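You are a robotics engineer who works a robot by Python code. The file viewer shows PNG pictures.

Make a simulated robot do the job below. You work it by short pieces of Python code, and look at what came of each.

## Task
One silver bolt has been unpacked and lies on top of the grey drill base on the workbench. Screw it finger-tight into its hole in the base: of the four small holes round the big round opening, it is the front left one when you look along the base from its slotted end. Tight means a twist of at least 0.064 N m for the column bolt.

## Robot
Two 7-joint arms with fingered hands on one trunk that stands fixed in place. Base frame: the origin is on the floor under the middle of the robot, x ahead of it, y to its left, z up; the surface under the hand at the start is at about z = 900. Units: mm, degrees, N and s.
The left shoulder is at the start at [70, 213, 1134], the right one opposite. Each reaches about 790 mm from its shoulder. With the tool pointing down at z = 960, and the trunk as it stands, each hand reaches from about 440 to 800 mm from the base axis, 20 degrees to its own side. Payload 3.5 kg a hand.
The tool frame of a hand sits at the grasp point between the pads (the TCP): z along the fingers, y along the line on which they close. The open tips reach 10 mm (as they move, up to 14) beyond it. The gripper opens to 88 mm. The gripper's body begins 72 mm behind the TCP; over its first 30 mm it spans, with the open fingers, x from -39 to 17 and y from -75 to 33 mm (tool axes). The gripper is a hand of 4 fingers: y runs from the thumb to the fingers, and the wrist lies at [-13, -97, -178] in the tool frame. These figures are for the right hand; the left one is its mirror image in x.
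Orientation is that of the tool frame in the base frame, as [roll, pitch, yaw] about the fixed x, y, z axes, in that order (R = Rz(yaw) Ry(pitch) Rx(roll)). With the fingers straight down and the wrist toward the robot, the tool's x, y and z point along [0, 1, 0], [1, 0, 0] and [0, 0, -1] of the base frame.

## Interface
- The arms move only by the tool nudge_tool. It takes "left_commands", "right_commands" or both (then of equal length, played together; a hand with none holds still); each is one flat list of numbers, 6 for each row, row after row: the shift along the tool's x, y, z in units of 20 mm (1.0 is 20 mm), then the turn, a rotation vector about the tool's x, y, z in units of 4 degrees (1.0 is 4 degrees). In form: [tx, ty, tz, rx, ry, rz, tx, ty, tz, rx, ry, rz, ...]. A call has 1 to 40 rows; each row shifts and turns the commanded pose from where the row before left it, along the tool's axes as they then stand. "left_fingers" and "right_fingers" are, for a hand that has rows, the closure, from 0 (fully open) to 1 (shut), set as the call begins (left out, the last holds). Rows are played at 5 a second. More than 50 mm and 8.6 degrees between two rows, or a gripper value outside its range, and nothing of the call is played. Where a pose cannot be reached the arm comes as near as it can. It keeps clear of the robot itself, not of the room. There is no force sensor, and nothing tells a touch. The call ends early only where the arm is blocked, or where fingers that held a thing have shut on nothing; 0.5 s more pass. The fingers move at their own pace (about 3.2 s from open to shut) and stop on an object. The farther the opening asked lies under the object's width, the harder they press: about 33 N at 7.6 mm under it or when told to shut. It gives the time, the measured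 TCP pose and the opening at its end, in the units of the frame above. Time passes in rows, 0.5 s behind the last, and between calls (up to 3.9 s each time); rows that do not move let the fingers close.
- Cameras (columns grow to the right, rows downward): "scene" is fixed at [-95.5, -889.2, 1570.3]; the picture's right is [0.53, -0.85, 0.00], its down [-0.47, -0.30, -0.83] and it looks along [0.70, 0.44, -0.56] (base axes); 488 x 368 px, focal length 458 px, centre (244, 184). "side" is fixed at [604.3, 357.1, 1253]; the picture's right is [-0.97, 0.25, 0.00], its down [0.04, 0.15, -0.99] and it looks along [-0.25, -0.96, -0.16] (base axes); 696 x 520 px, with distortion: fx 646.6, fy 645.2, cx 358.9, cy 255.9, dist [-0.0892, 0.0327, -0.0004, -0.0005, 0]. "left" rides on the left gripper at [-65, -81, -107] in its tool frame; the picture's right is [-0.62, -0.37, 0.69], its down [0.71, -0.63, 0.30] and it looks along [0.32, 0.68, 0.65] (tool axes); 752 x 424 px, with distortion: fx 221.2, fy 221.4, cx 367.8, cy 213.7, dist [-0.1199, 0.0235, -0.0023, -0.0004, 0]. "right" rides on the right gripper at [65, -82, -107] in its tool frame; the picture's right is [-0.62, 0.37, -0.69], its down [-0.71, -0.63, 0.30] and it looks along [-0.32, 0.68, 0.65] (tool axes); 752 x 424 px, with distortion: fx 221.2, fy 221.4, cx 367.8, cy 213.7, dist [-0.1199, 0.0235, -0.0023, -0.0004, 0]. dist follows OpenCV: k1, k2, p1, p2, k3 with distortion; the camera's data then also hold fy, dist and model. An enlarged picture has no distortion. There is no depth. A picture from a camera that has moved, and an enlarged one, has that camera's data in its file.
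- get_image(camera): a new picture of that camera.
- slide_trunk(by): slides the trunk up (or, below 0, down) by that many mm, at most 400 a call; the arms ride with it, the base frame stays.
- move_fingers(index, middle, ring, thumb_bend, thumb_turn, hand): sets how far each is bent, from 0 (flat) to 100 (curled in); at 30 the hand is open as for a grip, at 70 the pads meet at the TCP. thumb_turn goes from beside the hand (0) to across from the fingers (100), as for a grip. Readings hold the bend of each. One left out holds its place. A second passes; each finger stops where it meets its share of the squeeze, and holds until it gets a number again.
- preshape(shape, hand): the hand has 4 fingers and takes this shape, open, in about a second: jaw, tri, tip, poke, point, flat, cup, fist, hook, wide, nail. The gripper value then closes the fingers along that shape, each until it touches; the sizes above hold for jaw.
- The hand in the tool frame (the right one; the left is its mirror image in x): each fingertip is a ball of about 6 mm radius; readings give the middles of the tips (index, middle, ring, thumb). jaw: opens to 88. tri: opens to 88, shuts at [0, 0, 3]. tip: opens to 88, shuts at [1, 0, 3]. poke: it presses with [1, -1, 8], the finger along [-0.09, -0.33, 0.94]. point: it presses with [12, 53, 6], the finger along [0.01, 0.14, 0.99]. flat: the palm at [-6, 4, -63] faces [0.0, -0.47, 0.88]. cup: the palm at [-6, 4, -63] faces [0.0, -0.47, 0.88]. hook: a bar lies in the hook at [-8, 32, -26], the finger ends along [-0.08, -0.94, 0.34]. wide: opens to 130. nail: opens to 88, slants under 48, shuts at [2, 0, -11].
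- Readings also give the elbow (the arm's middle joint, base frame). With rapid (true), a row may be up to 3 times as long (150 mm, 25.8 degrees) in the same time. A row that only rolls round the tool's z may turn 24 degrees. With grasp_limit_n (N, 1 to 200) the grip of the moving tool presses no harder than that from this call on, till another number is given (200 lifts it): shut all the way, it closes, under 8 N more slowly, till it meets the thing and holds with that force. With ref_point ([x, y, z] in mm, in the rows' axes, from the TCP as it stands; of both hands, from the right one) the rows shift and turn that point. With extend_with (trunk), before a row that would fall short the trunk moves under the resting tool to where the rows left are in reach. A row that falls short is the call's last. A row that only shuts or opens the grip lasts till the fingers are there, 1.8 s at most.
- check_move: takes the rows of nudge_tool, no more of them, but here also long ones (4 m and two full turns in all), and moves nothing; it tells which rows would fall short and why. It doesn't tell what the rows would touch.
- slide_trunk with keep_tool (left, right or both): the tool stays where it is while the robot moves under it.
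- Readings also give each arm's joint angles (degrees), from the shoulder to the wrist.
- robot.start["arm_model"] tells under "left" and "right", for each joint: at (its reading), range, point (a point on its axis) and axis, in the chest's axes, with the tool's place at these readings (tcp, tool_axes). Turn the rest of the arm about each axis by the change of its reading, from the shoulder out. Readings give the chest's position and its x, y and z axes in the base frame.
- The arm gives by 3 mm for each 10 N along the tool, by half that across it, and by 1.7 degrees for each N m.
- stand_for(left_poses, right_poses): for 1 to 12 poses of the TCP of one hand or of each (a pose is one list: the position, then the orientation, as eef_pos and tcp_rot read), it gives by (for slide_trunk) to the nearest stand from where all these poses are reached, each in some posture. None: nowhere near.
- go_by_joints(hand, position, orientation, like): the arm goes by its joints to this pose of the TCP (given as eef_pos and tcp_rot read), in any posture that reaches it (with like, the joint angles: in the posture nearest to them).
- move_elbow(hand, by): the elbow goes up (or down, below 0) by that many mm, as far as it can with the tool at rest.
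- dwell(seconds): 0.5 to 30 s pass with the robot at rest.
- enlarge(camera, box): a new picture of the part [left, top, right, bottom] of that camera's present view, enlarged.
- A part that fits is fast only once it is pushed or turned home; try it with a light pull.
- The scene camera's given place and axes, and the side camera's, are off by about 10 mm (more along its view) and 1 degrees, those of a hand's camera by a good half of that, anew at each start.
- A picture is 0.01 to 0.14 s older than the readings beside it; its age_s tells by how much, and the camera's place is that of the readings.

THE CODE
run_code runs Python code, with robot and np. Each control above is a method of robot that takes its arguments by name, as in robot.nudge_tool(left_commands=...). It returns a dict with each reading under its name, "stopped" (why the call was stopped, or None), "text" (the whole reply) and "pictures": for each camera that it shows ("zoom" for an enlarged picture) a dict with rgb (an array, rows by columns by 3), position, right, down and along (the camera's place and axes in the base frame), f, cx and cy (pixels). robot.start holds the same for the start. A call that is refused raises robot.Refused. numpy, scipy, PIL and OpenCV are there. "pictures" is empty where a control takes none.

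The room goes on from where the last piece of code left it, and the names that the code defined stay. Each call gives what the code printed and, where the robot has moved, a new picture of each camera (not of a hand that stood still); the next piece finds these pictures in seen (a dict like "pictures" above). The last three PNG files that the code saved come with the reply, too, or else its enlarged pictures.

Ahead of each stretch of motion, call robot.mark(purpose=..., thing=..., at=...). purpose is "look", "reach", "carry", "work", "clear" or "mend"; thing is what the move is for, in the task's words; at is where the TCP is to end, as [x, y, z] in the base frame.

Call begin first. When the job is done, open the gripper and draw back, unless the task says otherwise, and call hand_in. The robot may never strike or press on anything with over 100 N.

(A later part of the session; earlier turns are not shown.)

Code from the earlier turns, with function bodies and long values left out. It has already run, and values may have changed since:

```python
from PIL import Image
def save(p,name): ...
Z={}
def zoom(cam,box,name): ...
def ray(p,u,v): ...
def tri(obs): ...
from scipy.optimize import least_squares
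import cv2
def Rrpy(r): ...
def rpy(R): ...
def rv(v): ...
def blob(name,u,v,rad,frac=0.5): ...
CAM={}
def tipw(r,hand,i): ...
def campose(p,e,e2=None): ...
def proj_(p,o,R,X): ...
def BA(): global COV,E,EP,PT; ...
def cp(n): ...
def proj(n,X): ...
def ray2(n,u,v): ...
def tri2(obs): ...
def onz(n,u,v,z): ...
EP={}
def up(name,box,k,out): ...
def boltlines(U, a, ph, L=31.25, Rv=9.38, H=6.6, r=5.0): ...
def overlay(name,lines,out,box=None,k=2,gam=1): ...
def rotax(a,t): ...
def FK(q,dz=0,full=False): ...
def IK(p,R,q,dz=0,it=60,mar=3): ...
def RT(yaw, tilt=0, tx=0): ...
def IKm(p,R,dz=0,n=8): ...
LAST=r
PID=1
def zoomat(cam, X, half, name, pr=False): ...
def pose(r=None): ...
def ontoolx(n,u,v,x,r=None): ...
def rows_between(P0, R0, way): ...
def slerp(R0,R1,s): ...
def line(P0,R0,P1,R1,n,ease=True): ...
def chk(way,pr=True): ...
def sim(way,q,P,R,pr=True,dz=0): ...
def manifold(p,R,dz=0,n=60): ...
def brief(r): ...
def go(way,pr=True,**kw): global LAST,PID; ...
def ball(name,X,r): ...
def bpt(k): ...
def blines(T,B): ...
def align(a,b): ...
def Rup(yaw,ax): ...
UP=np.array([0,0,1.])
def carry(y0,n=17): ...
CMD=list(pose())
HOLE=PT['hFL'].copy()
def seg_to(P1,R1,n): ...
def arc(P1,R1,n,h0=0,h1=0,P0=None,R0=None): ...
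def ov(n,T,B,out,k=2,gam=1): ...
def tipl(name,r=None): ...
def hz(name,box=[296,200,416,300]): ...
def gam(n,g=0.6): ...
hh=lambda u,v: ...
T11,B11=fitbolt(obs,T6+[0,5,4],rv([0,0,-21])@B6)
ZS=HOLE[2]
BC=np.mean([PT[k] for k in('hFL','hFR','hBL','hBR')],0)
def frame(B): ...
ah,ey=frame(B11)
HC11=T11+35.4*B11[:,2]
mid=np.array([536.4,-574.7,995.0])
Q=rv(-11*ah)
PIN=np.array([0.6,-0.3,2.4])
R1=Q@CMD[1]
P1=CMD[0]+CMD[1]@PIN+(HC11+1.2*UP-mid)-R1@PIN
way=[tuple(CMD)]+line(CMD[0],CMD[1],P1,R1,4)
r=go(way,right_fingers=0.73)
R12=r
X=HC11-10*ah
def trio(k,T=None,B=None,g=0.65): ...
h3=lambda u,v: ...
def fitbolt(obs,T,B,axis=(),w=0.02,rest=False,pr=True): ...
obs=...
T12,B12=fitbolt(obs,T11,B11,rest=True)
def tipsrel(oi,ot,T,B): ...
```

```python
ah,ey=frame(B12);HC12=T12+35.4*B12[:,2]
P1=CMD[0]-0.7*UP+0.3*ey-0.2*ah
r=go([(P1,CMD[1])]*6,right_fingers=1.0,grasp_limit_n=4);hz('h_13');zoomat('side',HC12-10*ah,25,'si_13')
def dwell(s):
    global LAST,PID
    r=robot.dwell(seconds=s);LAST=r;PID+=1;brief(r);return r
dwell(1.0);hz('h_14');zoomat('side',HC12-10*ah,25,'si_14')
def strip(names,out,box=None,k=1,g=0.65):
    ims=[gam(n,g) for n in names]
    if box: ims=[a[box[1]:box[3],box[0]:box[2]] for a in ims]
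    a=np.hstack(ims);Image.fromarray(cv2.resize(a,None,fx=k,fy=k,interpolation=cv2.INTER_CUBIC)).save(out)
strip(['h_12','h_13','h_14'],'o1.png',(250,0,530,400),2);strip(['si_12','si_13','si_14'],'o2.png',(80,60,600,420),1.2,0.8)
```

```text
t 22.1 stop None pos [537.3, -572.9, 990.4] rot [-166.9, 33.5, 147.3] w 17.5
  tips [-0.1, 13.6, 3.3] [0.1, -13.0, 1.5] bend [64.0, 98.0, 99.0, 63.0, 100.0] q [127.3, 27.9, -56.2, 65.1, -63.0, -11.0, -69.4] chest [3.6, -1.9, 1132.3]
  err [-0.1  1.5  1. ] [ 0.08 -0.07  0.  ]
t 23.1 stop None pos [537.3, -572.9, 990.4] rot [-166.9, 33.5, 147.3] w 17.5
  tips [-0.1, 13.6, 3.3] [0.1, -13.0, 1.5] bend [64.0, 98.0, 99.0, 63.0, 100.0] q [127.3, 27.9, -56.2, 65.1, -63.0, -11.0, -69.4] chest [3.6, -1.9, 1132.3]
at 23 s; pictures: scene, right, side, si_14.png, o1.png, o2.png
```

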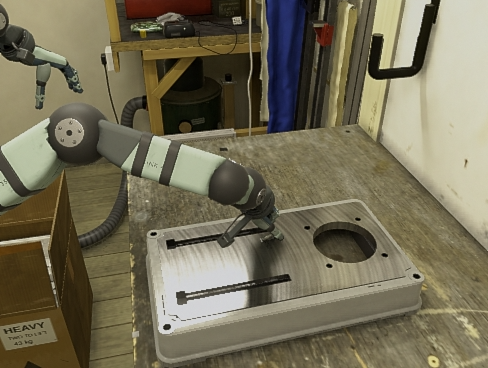

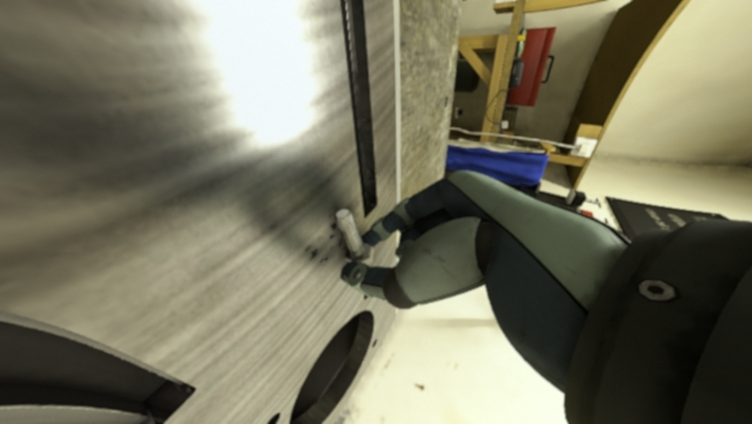

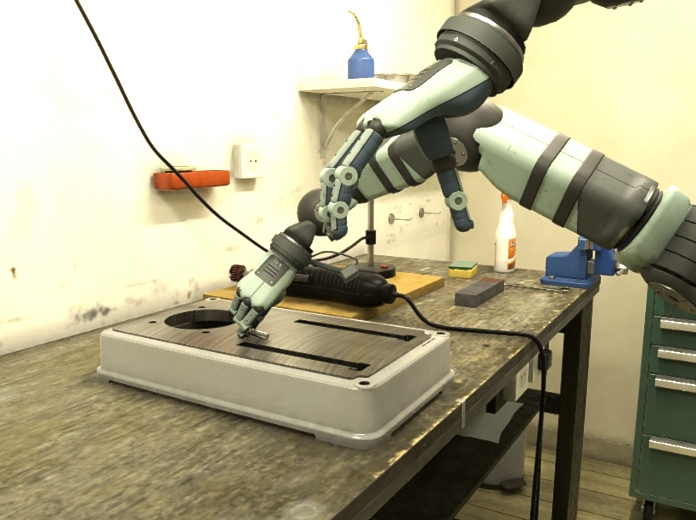

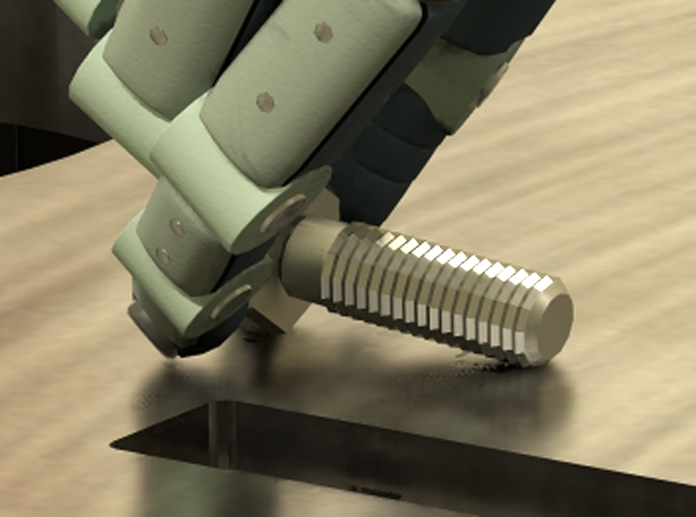

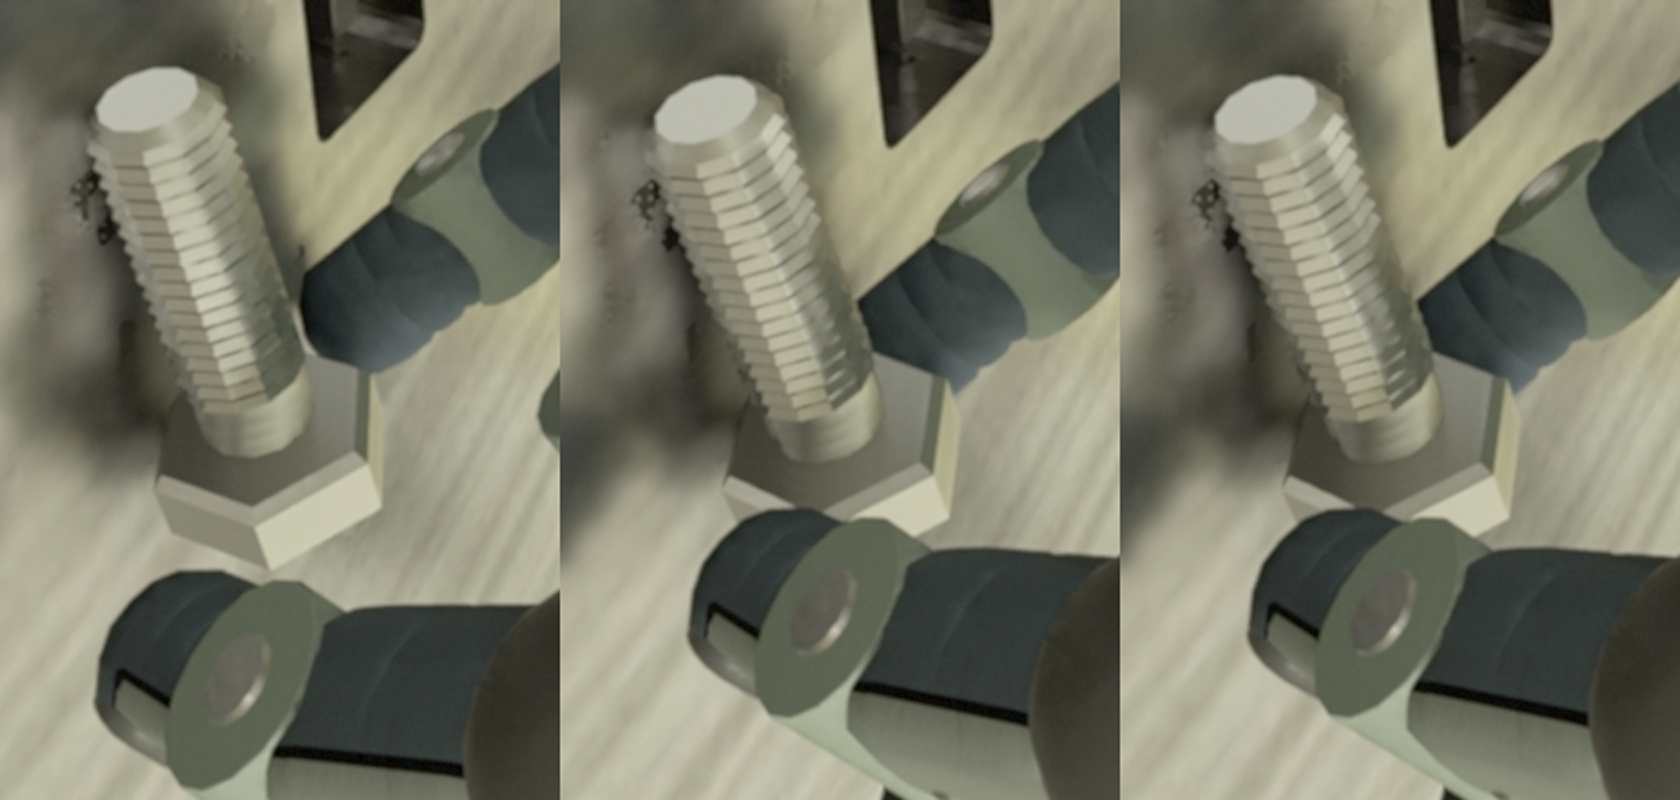

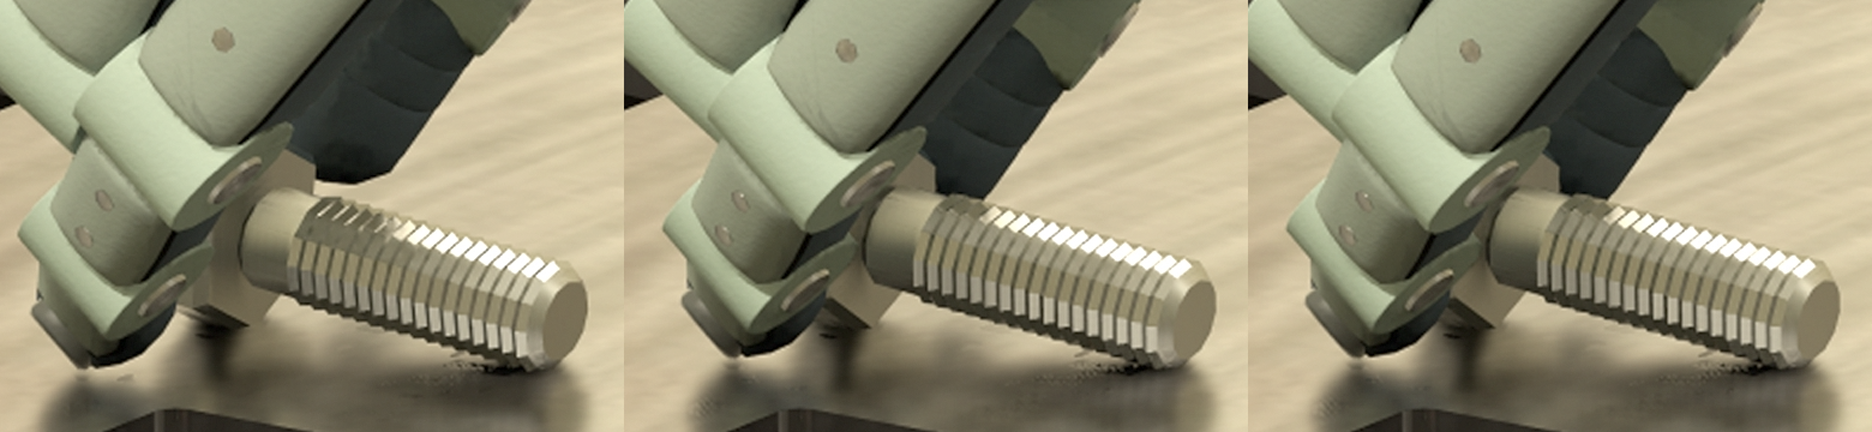

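```python
X0=CMD[0]+CMD[1]@PIN;RA=CMD[1].copy();XA=X0.copy()
XD=X0+(np.array([518,-610,HC12[2]])-HC12)
def lowpath(s,h): 
    R=rv([0,0,-72*s])@RA;return XA+(XD-XA)*s+h*UP-R@PIN,R
way=[lowpath(0,3),lowpath(0.04,5)]+[lowpath(s,5) for s in(0.12,0.22,0.32,0.42,0.5)]
chk(way+[lowpath(1,5)])
robot.mark(purpose='mend',thing='silver bolt',at=[518.,-610.,990.])
r=go(way);R15=r
X=pose()[0]+rv([0,0,-36])@(-10*ah)-4*UP
hz('h_15');zoomat('side',X,25,'si_15');zoomat('scene',X,20,'sc_15')
strip(['h_14','h_15'],'o1.png',(250,0,530,400),2)
```

```text
every row is in reach
t 24.9 stop None pos [528.5, -591.1, 994.4] rot [-166.8, 33.5, 111.1] w 18.1
  tips [0.3, 14.4, 3.1] [0.1, -13.0, 1.5] bend [63.0, 97.0, 99.0, 63.0, 100.0] q [128.3, 13.7, -56.0, 79.6, -37.1, -5.7, -41.9] chest [3.9, -2.8, 1133.2]
  err [-0.3  1.   0. ] [-0.01 -0.02 -0.25]
at 25 s; pictures: scene, right, side, si_15.png, sc_15.png, o1.png
```

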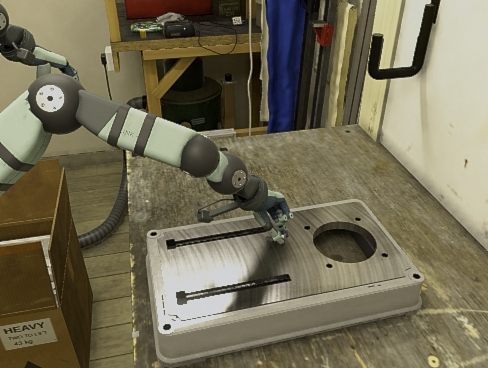

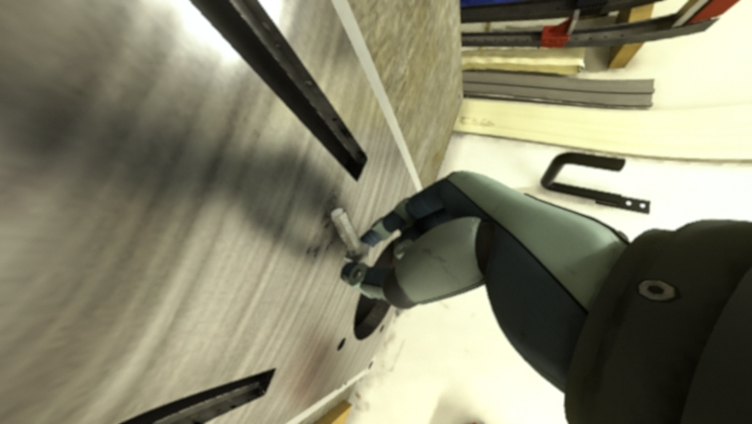

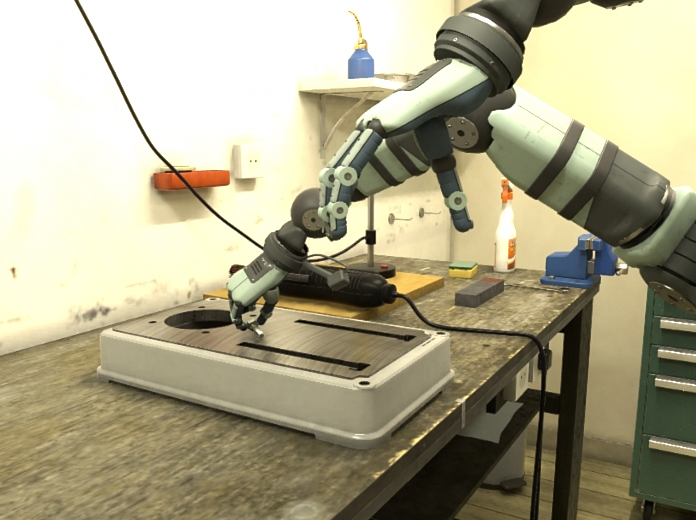

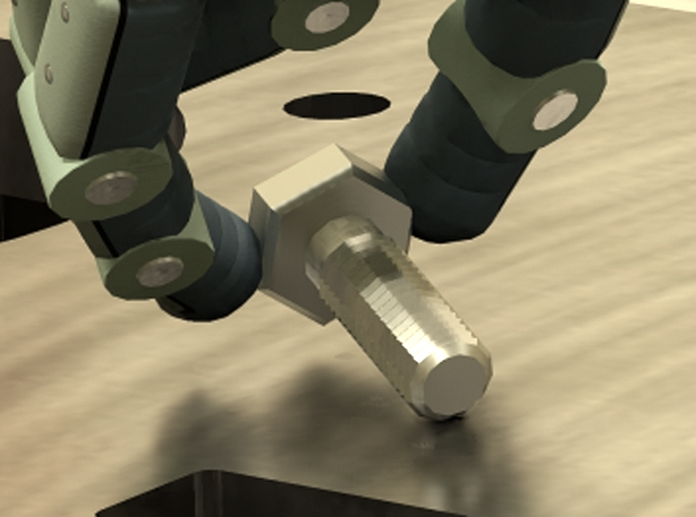

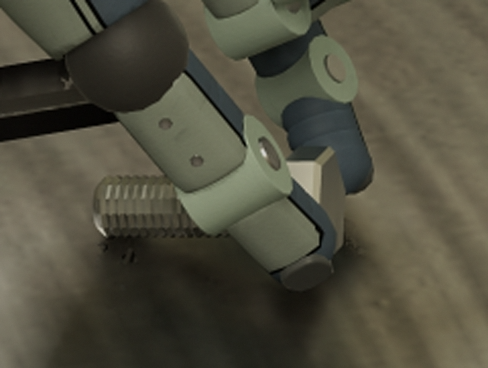

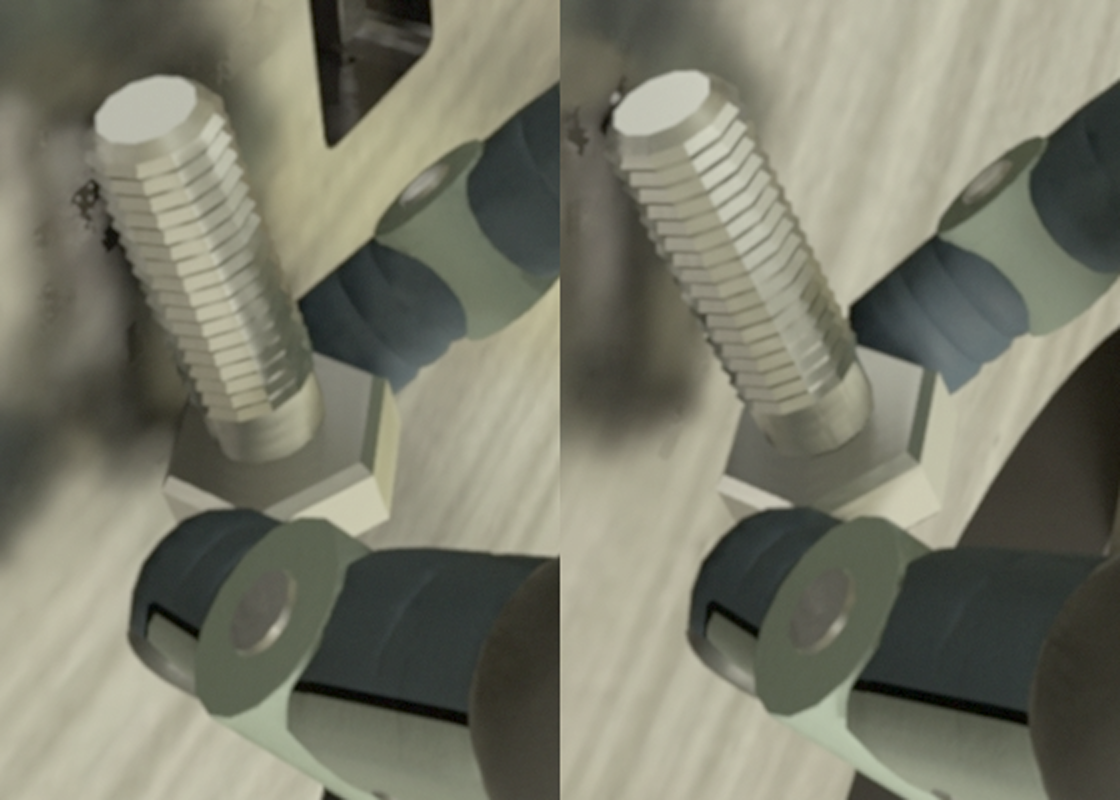

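```python
h2=lambda u,v:(250+(u-560)/2,v/2)
obs=[('si_15','tip',454.5,385),('si_15',(0,0),355,168),('si_15',(0,1),334,144),('si_15',(-1,0),273,211),('si_15',(-1,1),253,187),('si_15',(3,0),324,325),('si_15',(1,0),412,212),
('h_15','tip')+h2(662,104),('h_15',(0,0))+h2(919,468),('h_15',(2,0))+h2(718,487),('h_15',(-1,0))+h2(937,370),('sc_15',(0,0),309,146.5),('sc_15',(0,1),330,147),('sc_15',(1,1),321,162)]
T15,B15=fitbolt(obs,X+[-7,25,-7],rv([0,0,-36])@B12)
ti,tt=tipsrel([('si_15',208,267),('h_15',)+h2(918,336),('sc_15',340,164)],[('si_15',447,178),('h_15',)+h2(778,603),('sc_15',298,242)],T15,B15)
trio(15,T15,B15)
```

```text
fit res [-0.48 -0.65 -2.11 -1.26 -1.84 -0.97 -1.6  -0.31 -1.4  -0.04 -0.06 -0.76 -0.65 -2.84 -0.62  0.49  0.65 -0.85  0.22  0.99 -0.28 -0.49 -3.47  0.71
 -1.81  0.5  -0.99  7.35] cam [-0.35  1.62 -0.29]
tip [ 517.55 -560.06  982.87] elev 13.6 az -72.5 phase 0.0 head [ 527.88 -592.88  991.18]
(array([ 540.82, -590.6 ,  988.82]), [0.87, 1.27, 0.62]) level [ 1.7 13.  -2.4] bolt [ -2.7 -13.   36.5]
(array([ 514.17, -596.84,  994.53]), [0.41, 0.59, 0.42]) level [ -0.3 -14.3   3.3] bolt [ 3.3 14.3 35.9]
at 25 s; pictures: o1.png, o2.png, o3.png
```

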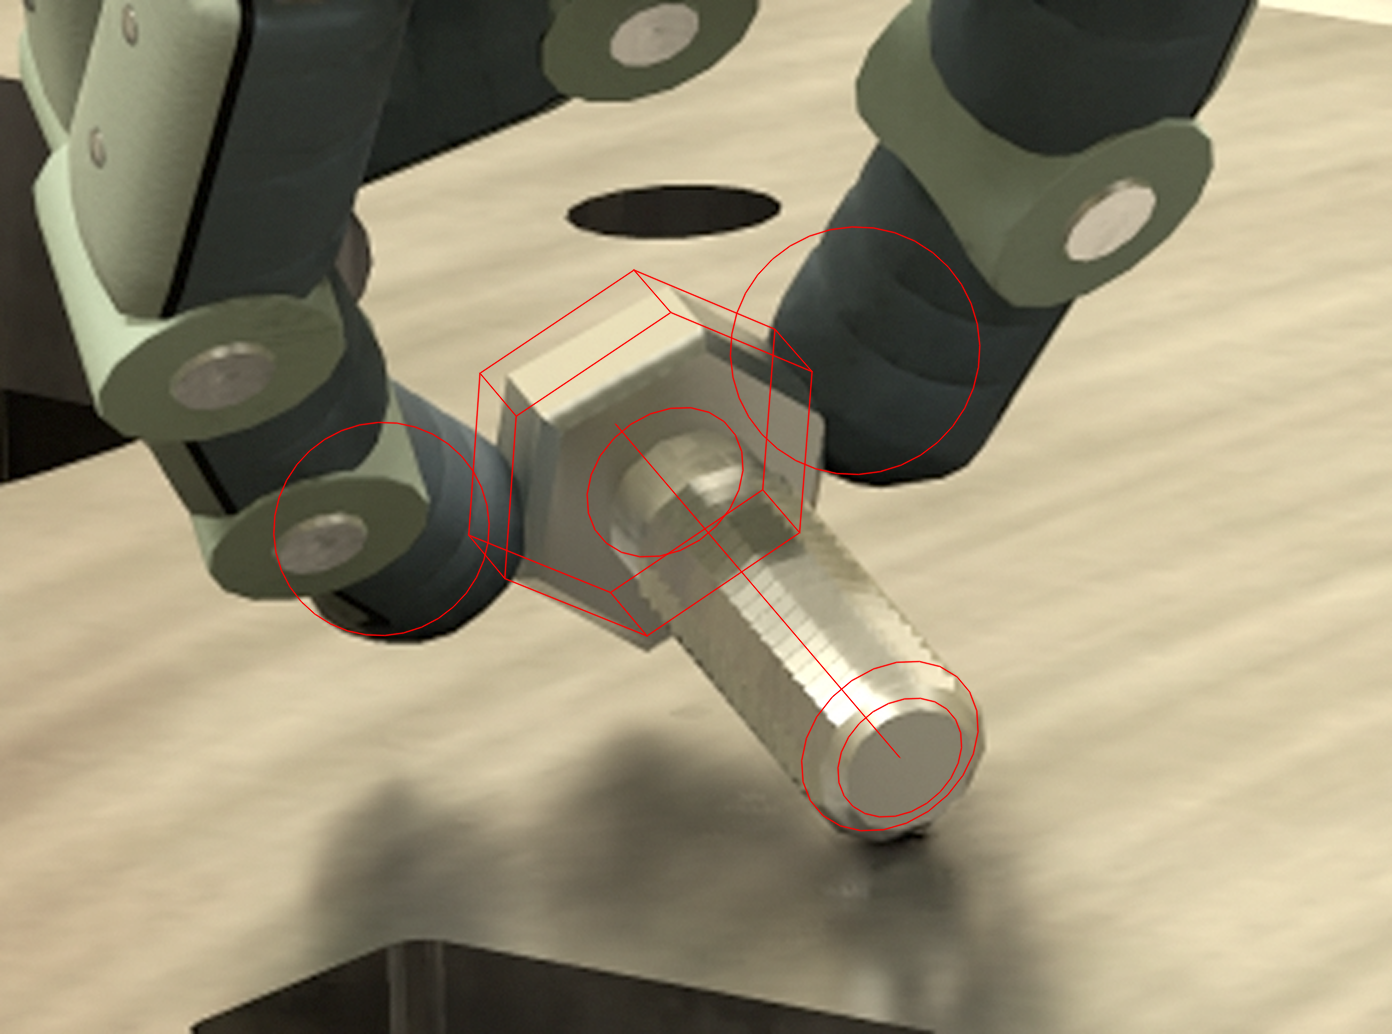

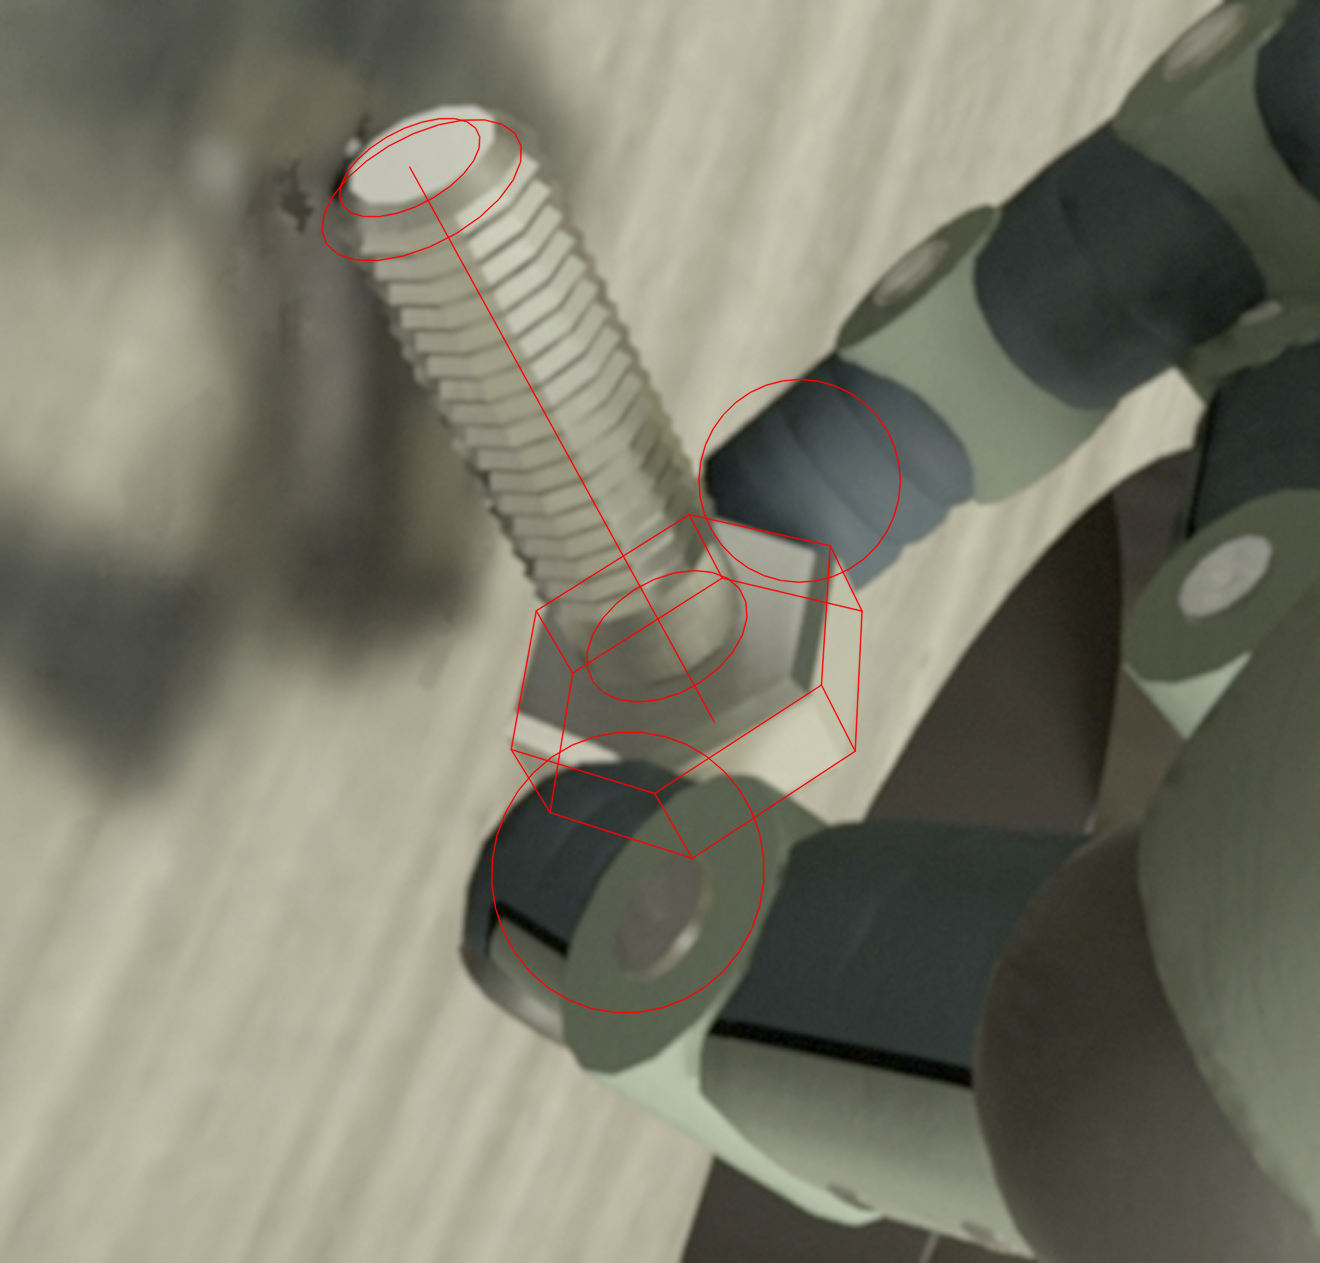

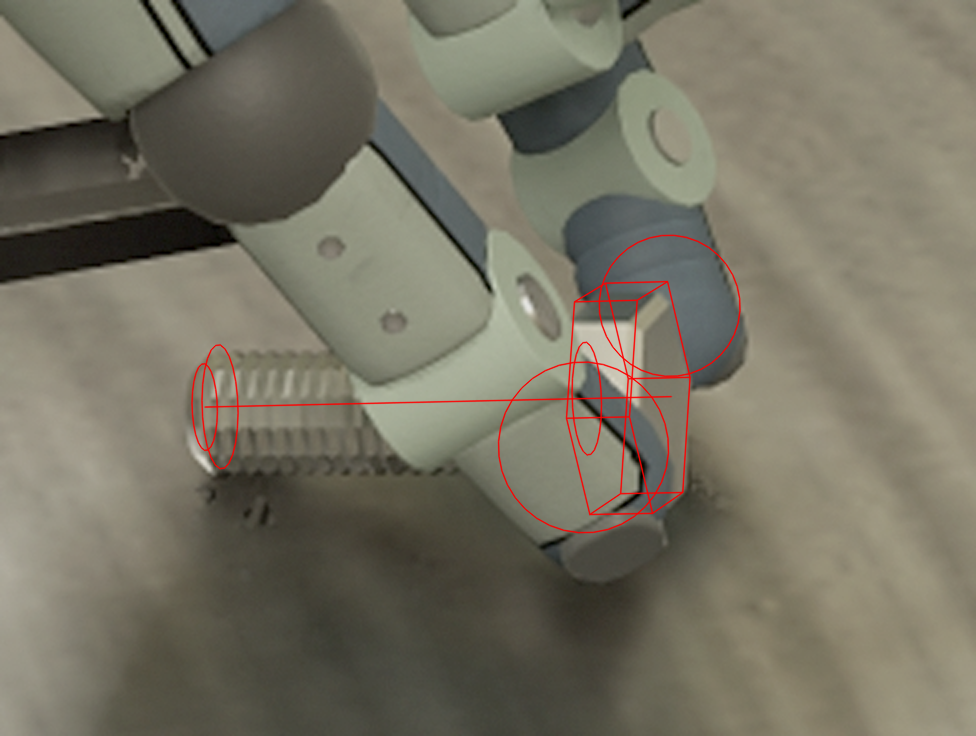

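```python
obs=obs[:10]+[('sc_15',(-1,1),330,147),('sc_15',(0,1),321,162),('sc_15',(0,0),287,160.5)]
T15,B15=fitbolt(obs,T15,B15)
ti,tt=tipsrel([('si_15',208,267),('h_15',)+h2(918,336),('sc_15',338,162)],[('si_15',447,178),('h_15',)+h2(778,603),('sc_15',298,240)],T15,B15)
print(np.linalg.norm(ti-tt))
```

```text
fit res [-0.05 -0.02 -0.42 -0.33 -0.11  0.05 -0.33 -0.25 -0.1   0.1  -0.45  0.53  0.42 -0.86 -0.03  0.19  0.06 -0.04 -0.17 -0.01  0.19  0.02 -0.7   0.3
 -0.29  0.56] cam [-1.71  1.77 -0.11]
tip [ 517.15 -559.91  982.24] elev 12.6 az -73.0 phase 7.1 head [ 527.25 -592.96  989.93]
(array([ 540.54, -590.47,  988.55]), [0.45, 0.27, 0.26]) level [ 1.5 13.4 -1.4] bolt [ -3.3 -13.1  36.6]
(array([ 513.95, -596.84,  994.23]), [0.43, 0.7, 0.45]) level [ -0.2 -13.9   4.3] bolt [ 5.9 13.2 36.2]
27.92610606583017
at 25 s; pictures: none, as the robot has not moved
```

```python
ah,ey=frame(B15)
X0=CMD[0]+CMD[1]@PIN;RA=CMD[1].copy()
RB=rv(12*B15[:,2])@RA;print(rpy(RB),(rv(12*B15[:,2])@(ti-tt)))
way=[]
for s_,sr in((0.1,0.35),(0.3,0.7),(0.55,0.92),(0.8,1),(1,1)):
    R=slerp(RA,RB,sr);way.append((X0+19*s_*UP-6*s_**2*ah-R@PIN,R))
chk(way)
robot.mark(purpose='carry',thing='silver bolt',at=[596.,-612.,1010.])
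r=go(way);R16=r
X=pose()[0]-8*ah-12*UP
hz('h_16');zoomat('side',X,28,'si_16');zoomat('scene',X,22,'sc_16')
trio(16)
```

```text
[179.14688565  33.84595894 106.1556604 ] [26.82585472  7.76148659 -0.01563591]
every row is in reach
t 26.4 stop None pos [525.2, -587.5, 1013.1] rot [179.3, 34.0, 106.2] w 18.1
  tips [0.3, 14.4, 3.1] [0.1, -13.0, 1.5] bend [63.0, 97.0, 99.0, 63.0, 100.0] q [134.4, 17.0, -56.6, 85.9, -43.0, 4.1, -47.6] chest [3.6, -2.9, 1133.2]
  err [-1.4 -1.  -0.4] [-0.18  0.08 -0.04]
at 26 s; pictures: scene, right, side, o1.png, o2.png, o3.png
```

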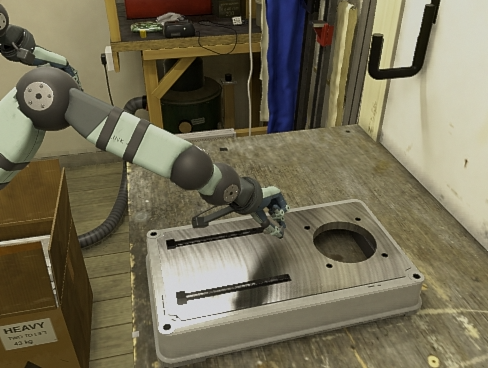

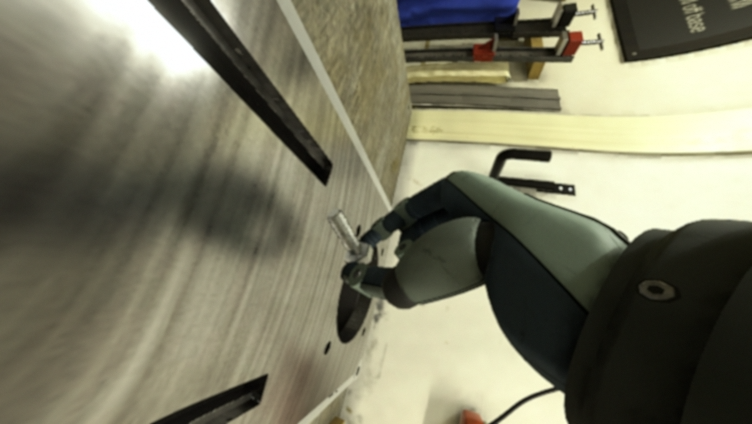

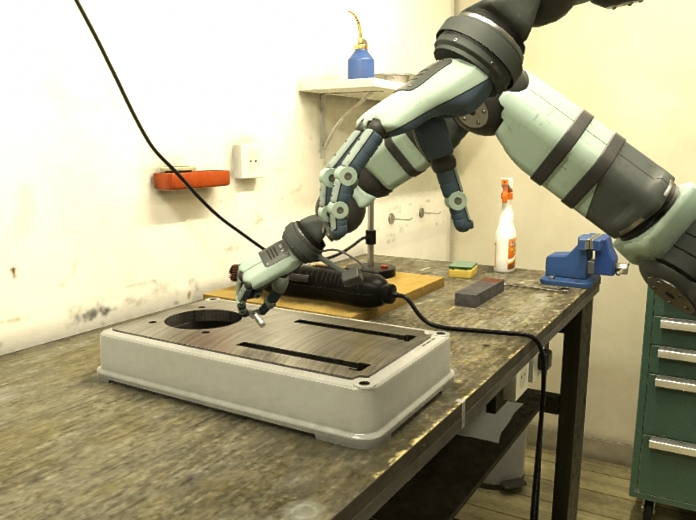

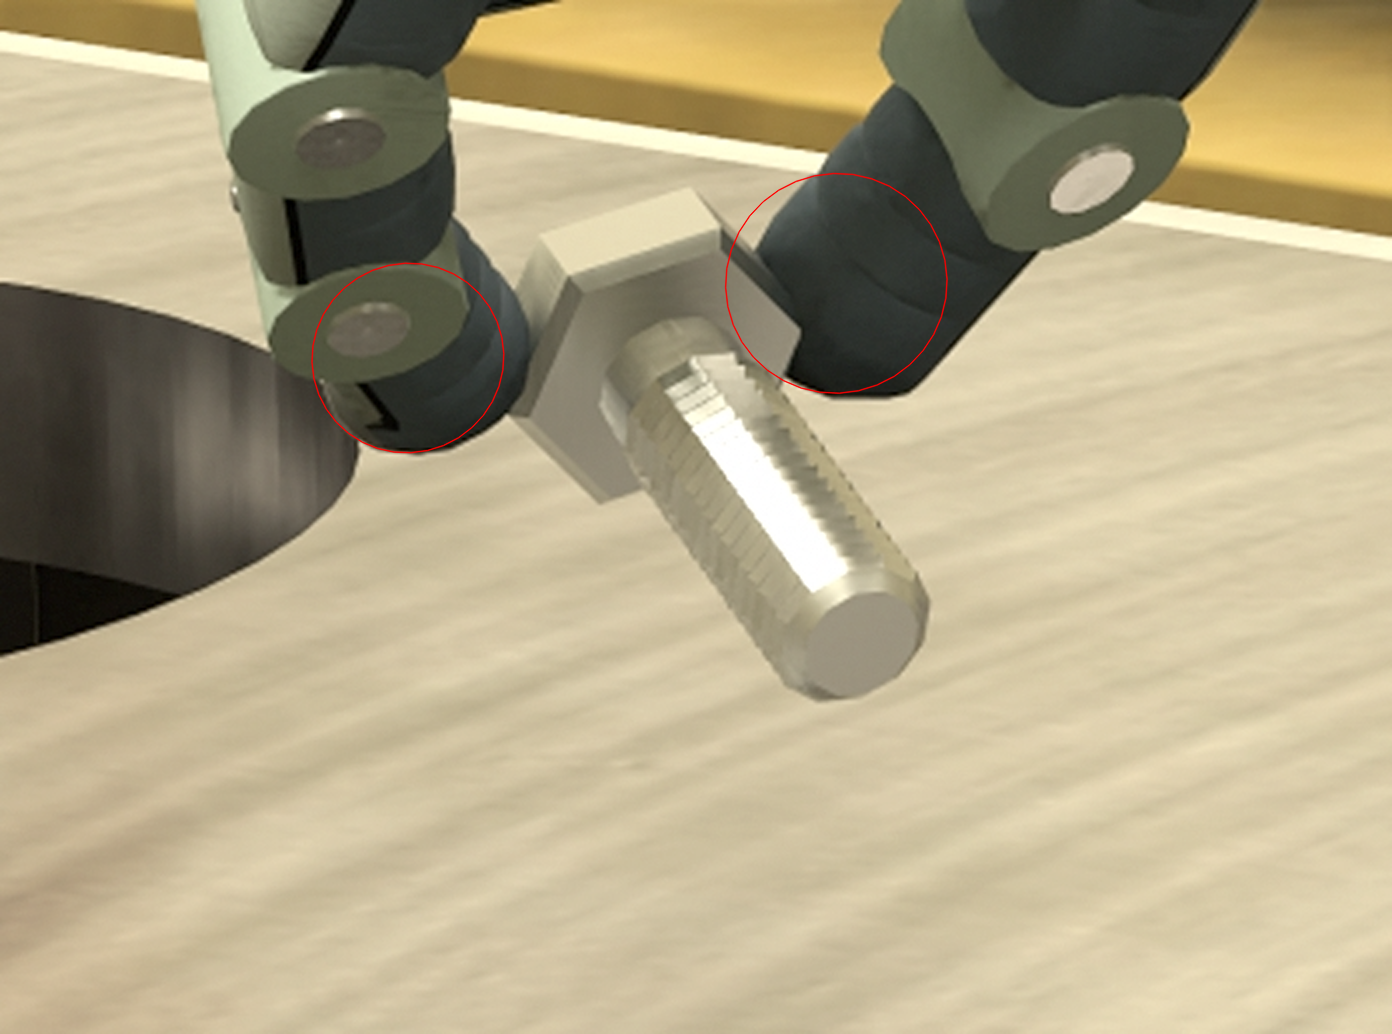

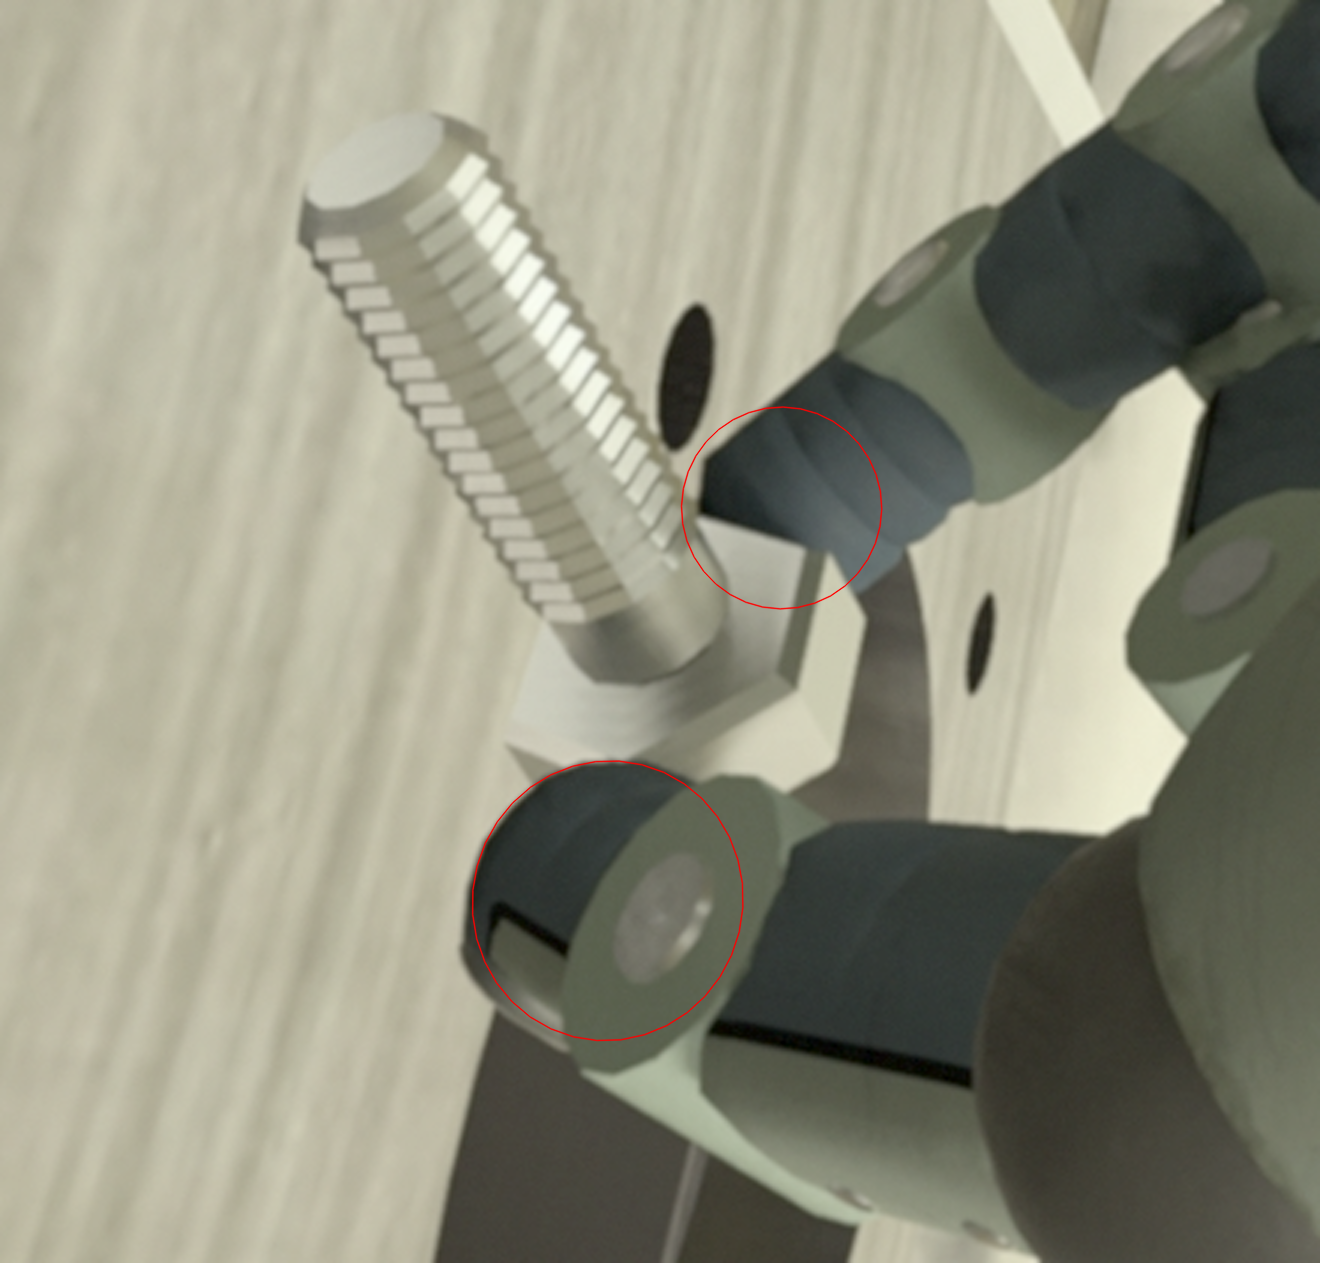

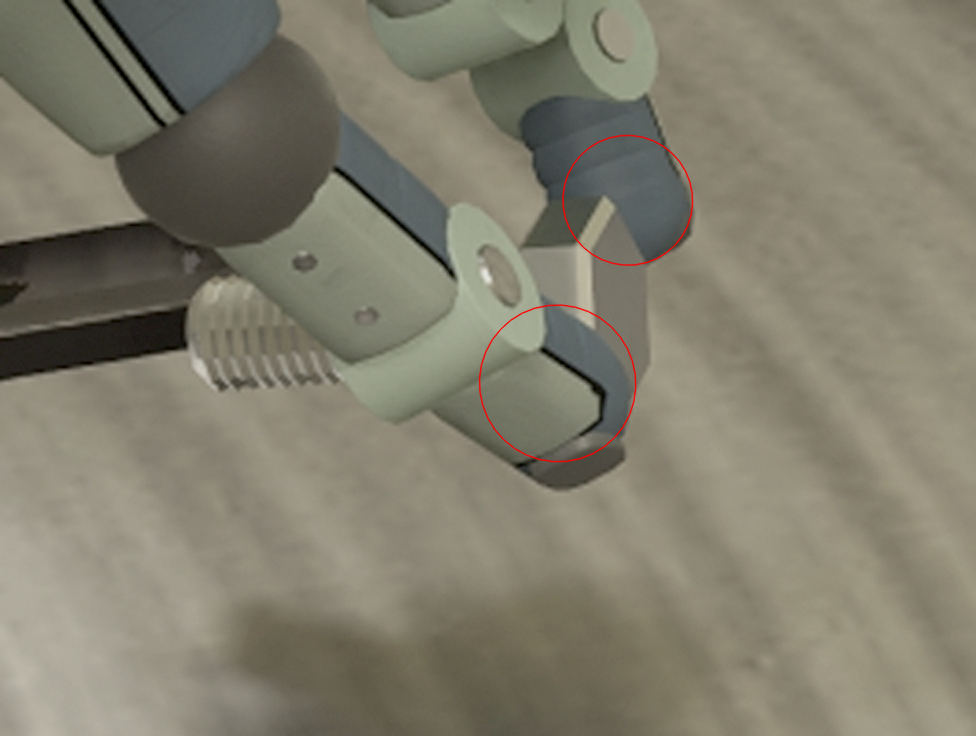

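```python
obs=[('si_16','tip',430,322),('si_16',(0,0),360,113.5),('si_16',(0,1),346,93.5),('si_16',(-1,0),284.5,138.5),('si_16',(-1,1),270.5,118.5),('si_16',(3,0),300,252),('si_16',(1,0),400.5,164),
('h_16','tip')+h3(375,160),('h_16',(0,0))+h3(797,689),('h_16',(0,1))+h3(838,754),('h_16',(2,0))+h3(504,742),('h_16',(-1,0))+h3(828,553),('h_16',(-1,1))+h3(866,618),('sc_16',(-1,1),302.5,98.5),('sc_16',(0,1),288,122),('sc_16',(-1,0),274,100.5)]
T16,B16=fitbolt(obs,T15+[0,0,15],B15@rv([0,0,12]))
ti,tt=tipsrel([('si_16',215,178),('h_16',)+h2(918,336),('sc_16',311,99)],[('si_16',431,144),('h_16',)+h2(778,603),('sc_16',277,197)],T16,B16)
strip(['h_13','h_14','h_15','h_16'],'o1.png',(315,160,465,280),3,0.6)
a=np.asarray(Z['h_13']['rgb']).astype(float);b=np.asarray(Z['h_14']['rgb']).astype(float)
for nm,bx in(('tip',(290,30,370,90)),('head',(400,185,455,255)),('thumb',(310,260,400,350)),('idx',(420,100,500,170))):
    print(nm,cv2.phaseCorrelate(a[bx[1]:bx[3],bx[0]:bx[2]].mean(2),b[bx[1]:bx[3],bx[0]:bx[2]].mean(2)))
for n,T,B in(('h_12',T12,B12),('h_15',T15,B15),('h_16',T16,B16)):
    o,R=cp(n);Rt=pose({'h_12':R12,'h_15':R15,'h_16':R16}[n])[1];print(n,((T+35.4*B[:,2]-o)@Rt).round(2),(Rt.T@B).round(3).tolist())
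```

```text
fit res [ 0.03  0.14  0.03  0.12 -0.15  0.02 -0.12  0.01 -0.27 -0.12 -0.18  0.23  0.59 -0.45 -0.    0.03  0.02  0.05 -0.07  0.22 -0.08 -0.17  0.06 -0.1
 -0.02  0.02 -0.05 -0.11 -0.    0.17  0.03 -0.11] cam [-1.23  0.52 -0.2 ]
tip [ 515.67 -555.42  998.88] elev 17.3 az -73.8 phase 18.6 head [ 525.09 -587.89 1009.39]
(array([ 538.44, -584.51, 1010.99]), [0.46, 0.14, 0.33]) level [ 0.5 13.8  1.6] bolt [ -3.1 -13.5  36.3]
(array([ 511.53, -592.14, 1011.01]), [0.24, 0.6, 0.5]) level [  0.3 -14.2   1.6] bolt [ 5.9 13.  36.2]
tip ((-0.09601372780795003, -0.027160349985063448), 0.9997478575968821)
head ((-0.01438706412309898, -0.0027255782564168385), 0.9825394114813055)
thumb ((-0.010706662719329074, 0.017990320775695068), 0.9997985777165075)
idx ((0.0056221754839143046, 0.015625552752212002), 0.9884441545510216)
h_12 [-63.59  80.21 105.37] [[-0.455, 0.099, -0.885], [-0.191, -0.982, -0.012], [-0.87, 0.163, 0.465]]
h_15 [-63.72  80.09 104.05] [[-0.348, 0.103, -0.932], [-0.317, -0.948, 0.013], [-0.882, 0.3, 0.363]]
h_16 [-63.45  80.21 104.98] [[-0.273, 0.092, -0.958], [-0.308, -0.951, -0.004], [-0.912, 0.294, 0.288]]
at 26 s; pictures: o1.png
```

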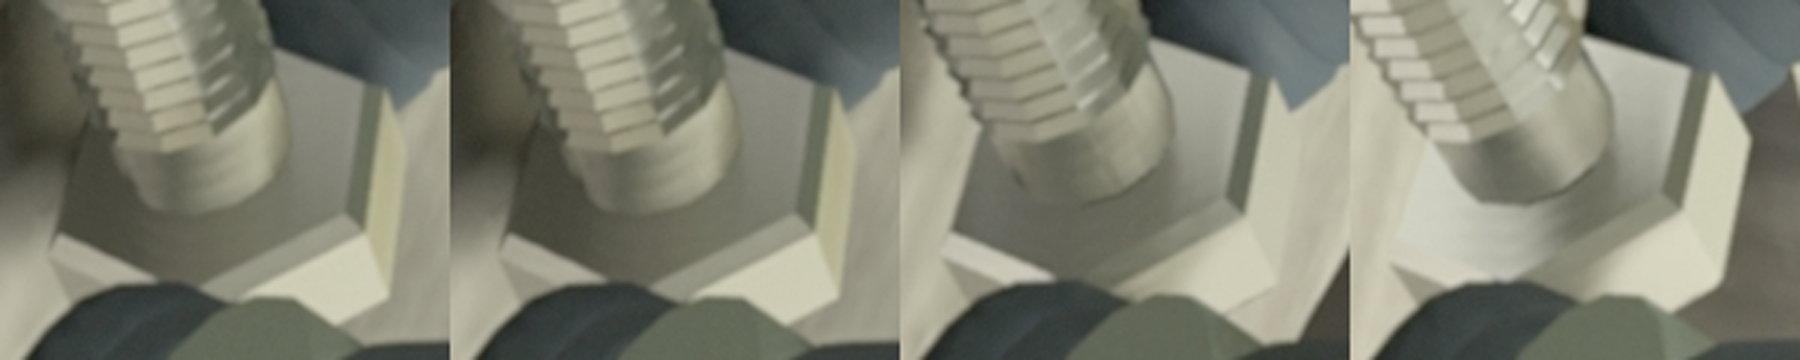

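```python
dwell(2.0);R17=LAST
hz('h_17');zoomat('side',X,28,'si_17');zoomat('scene',X,22,'sc_17')
strip(['h_16','h_17'],'o1.png',(220,20,500,320),3,0.6)
strip(['si_16','si_17'],'o2.png',(150,60,500,420),2.5,0.8)
strip(['sc_16','sc_17'],'o3.png',(80,40,370,260),3,0.6)
```

```text
t 28.4 stop None pos [525.1, -587.6, 1013.0] rot [179.3, 34.0, 106.2] w 18.1
  tips [0.3, 14.4, 3.1] [0.1, -13.0, 1.5] bend [63.0, 97.0, 99.0, 63.0, 100.0] q [134.4, 17.0, -56.6, 85.9, -43.0, 4.1, -47.5] chest [3.6, -3.0, 1133.2]
at 28 s; pictures: scene, side, o1.png, o2.png, o3.png
```

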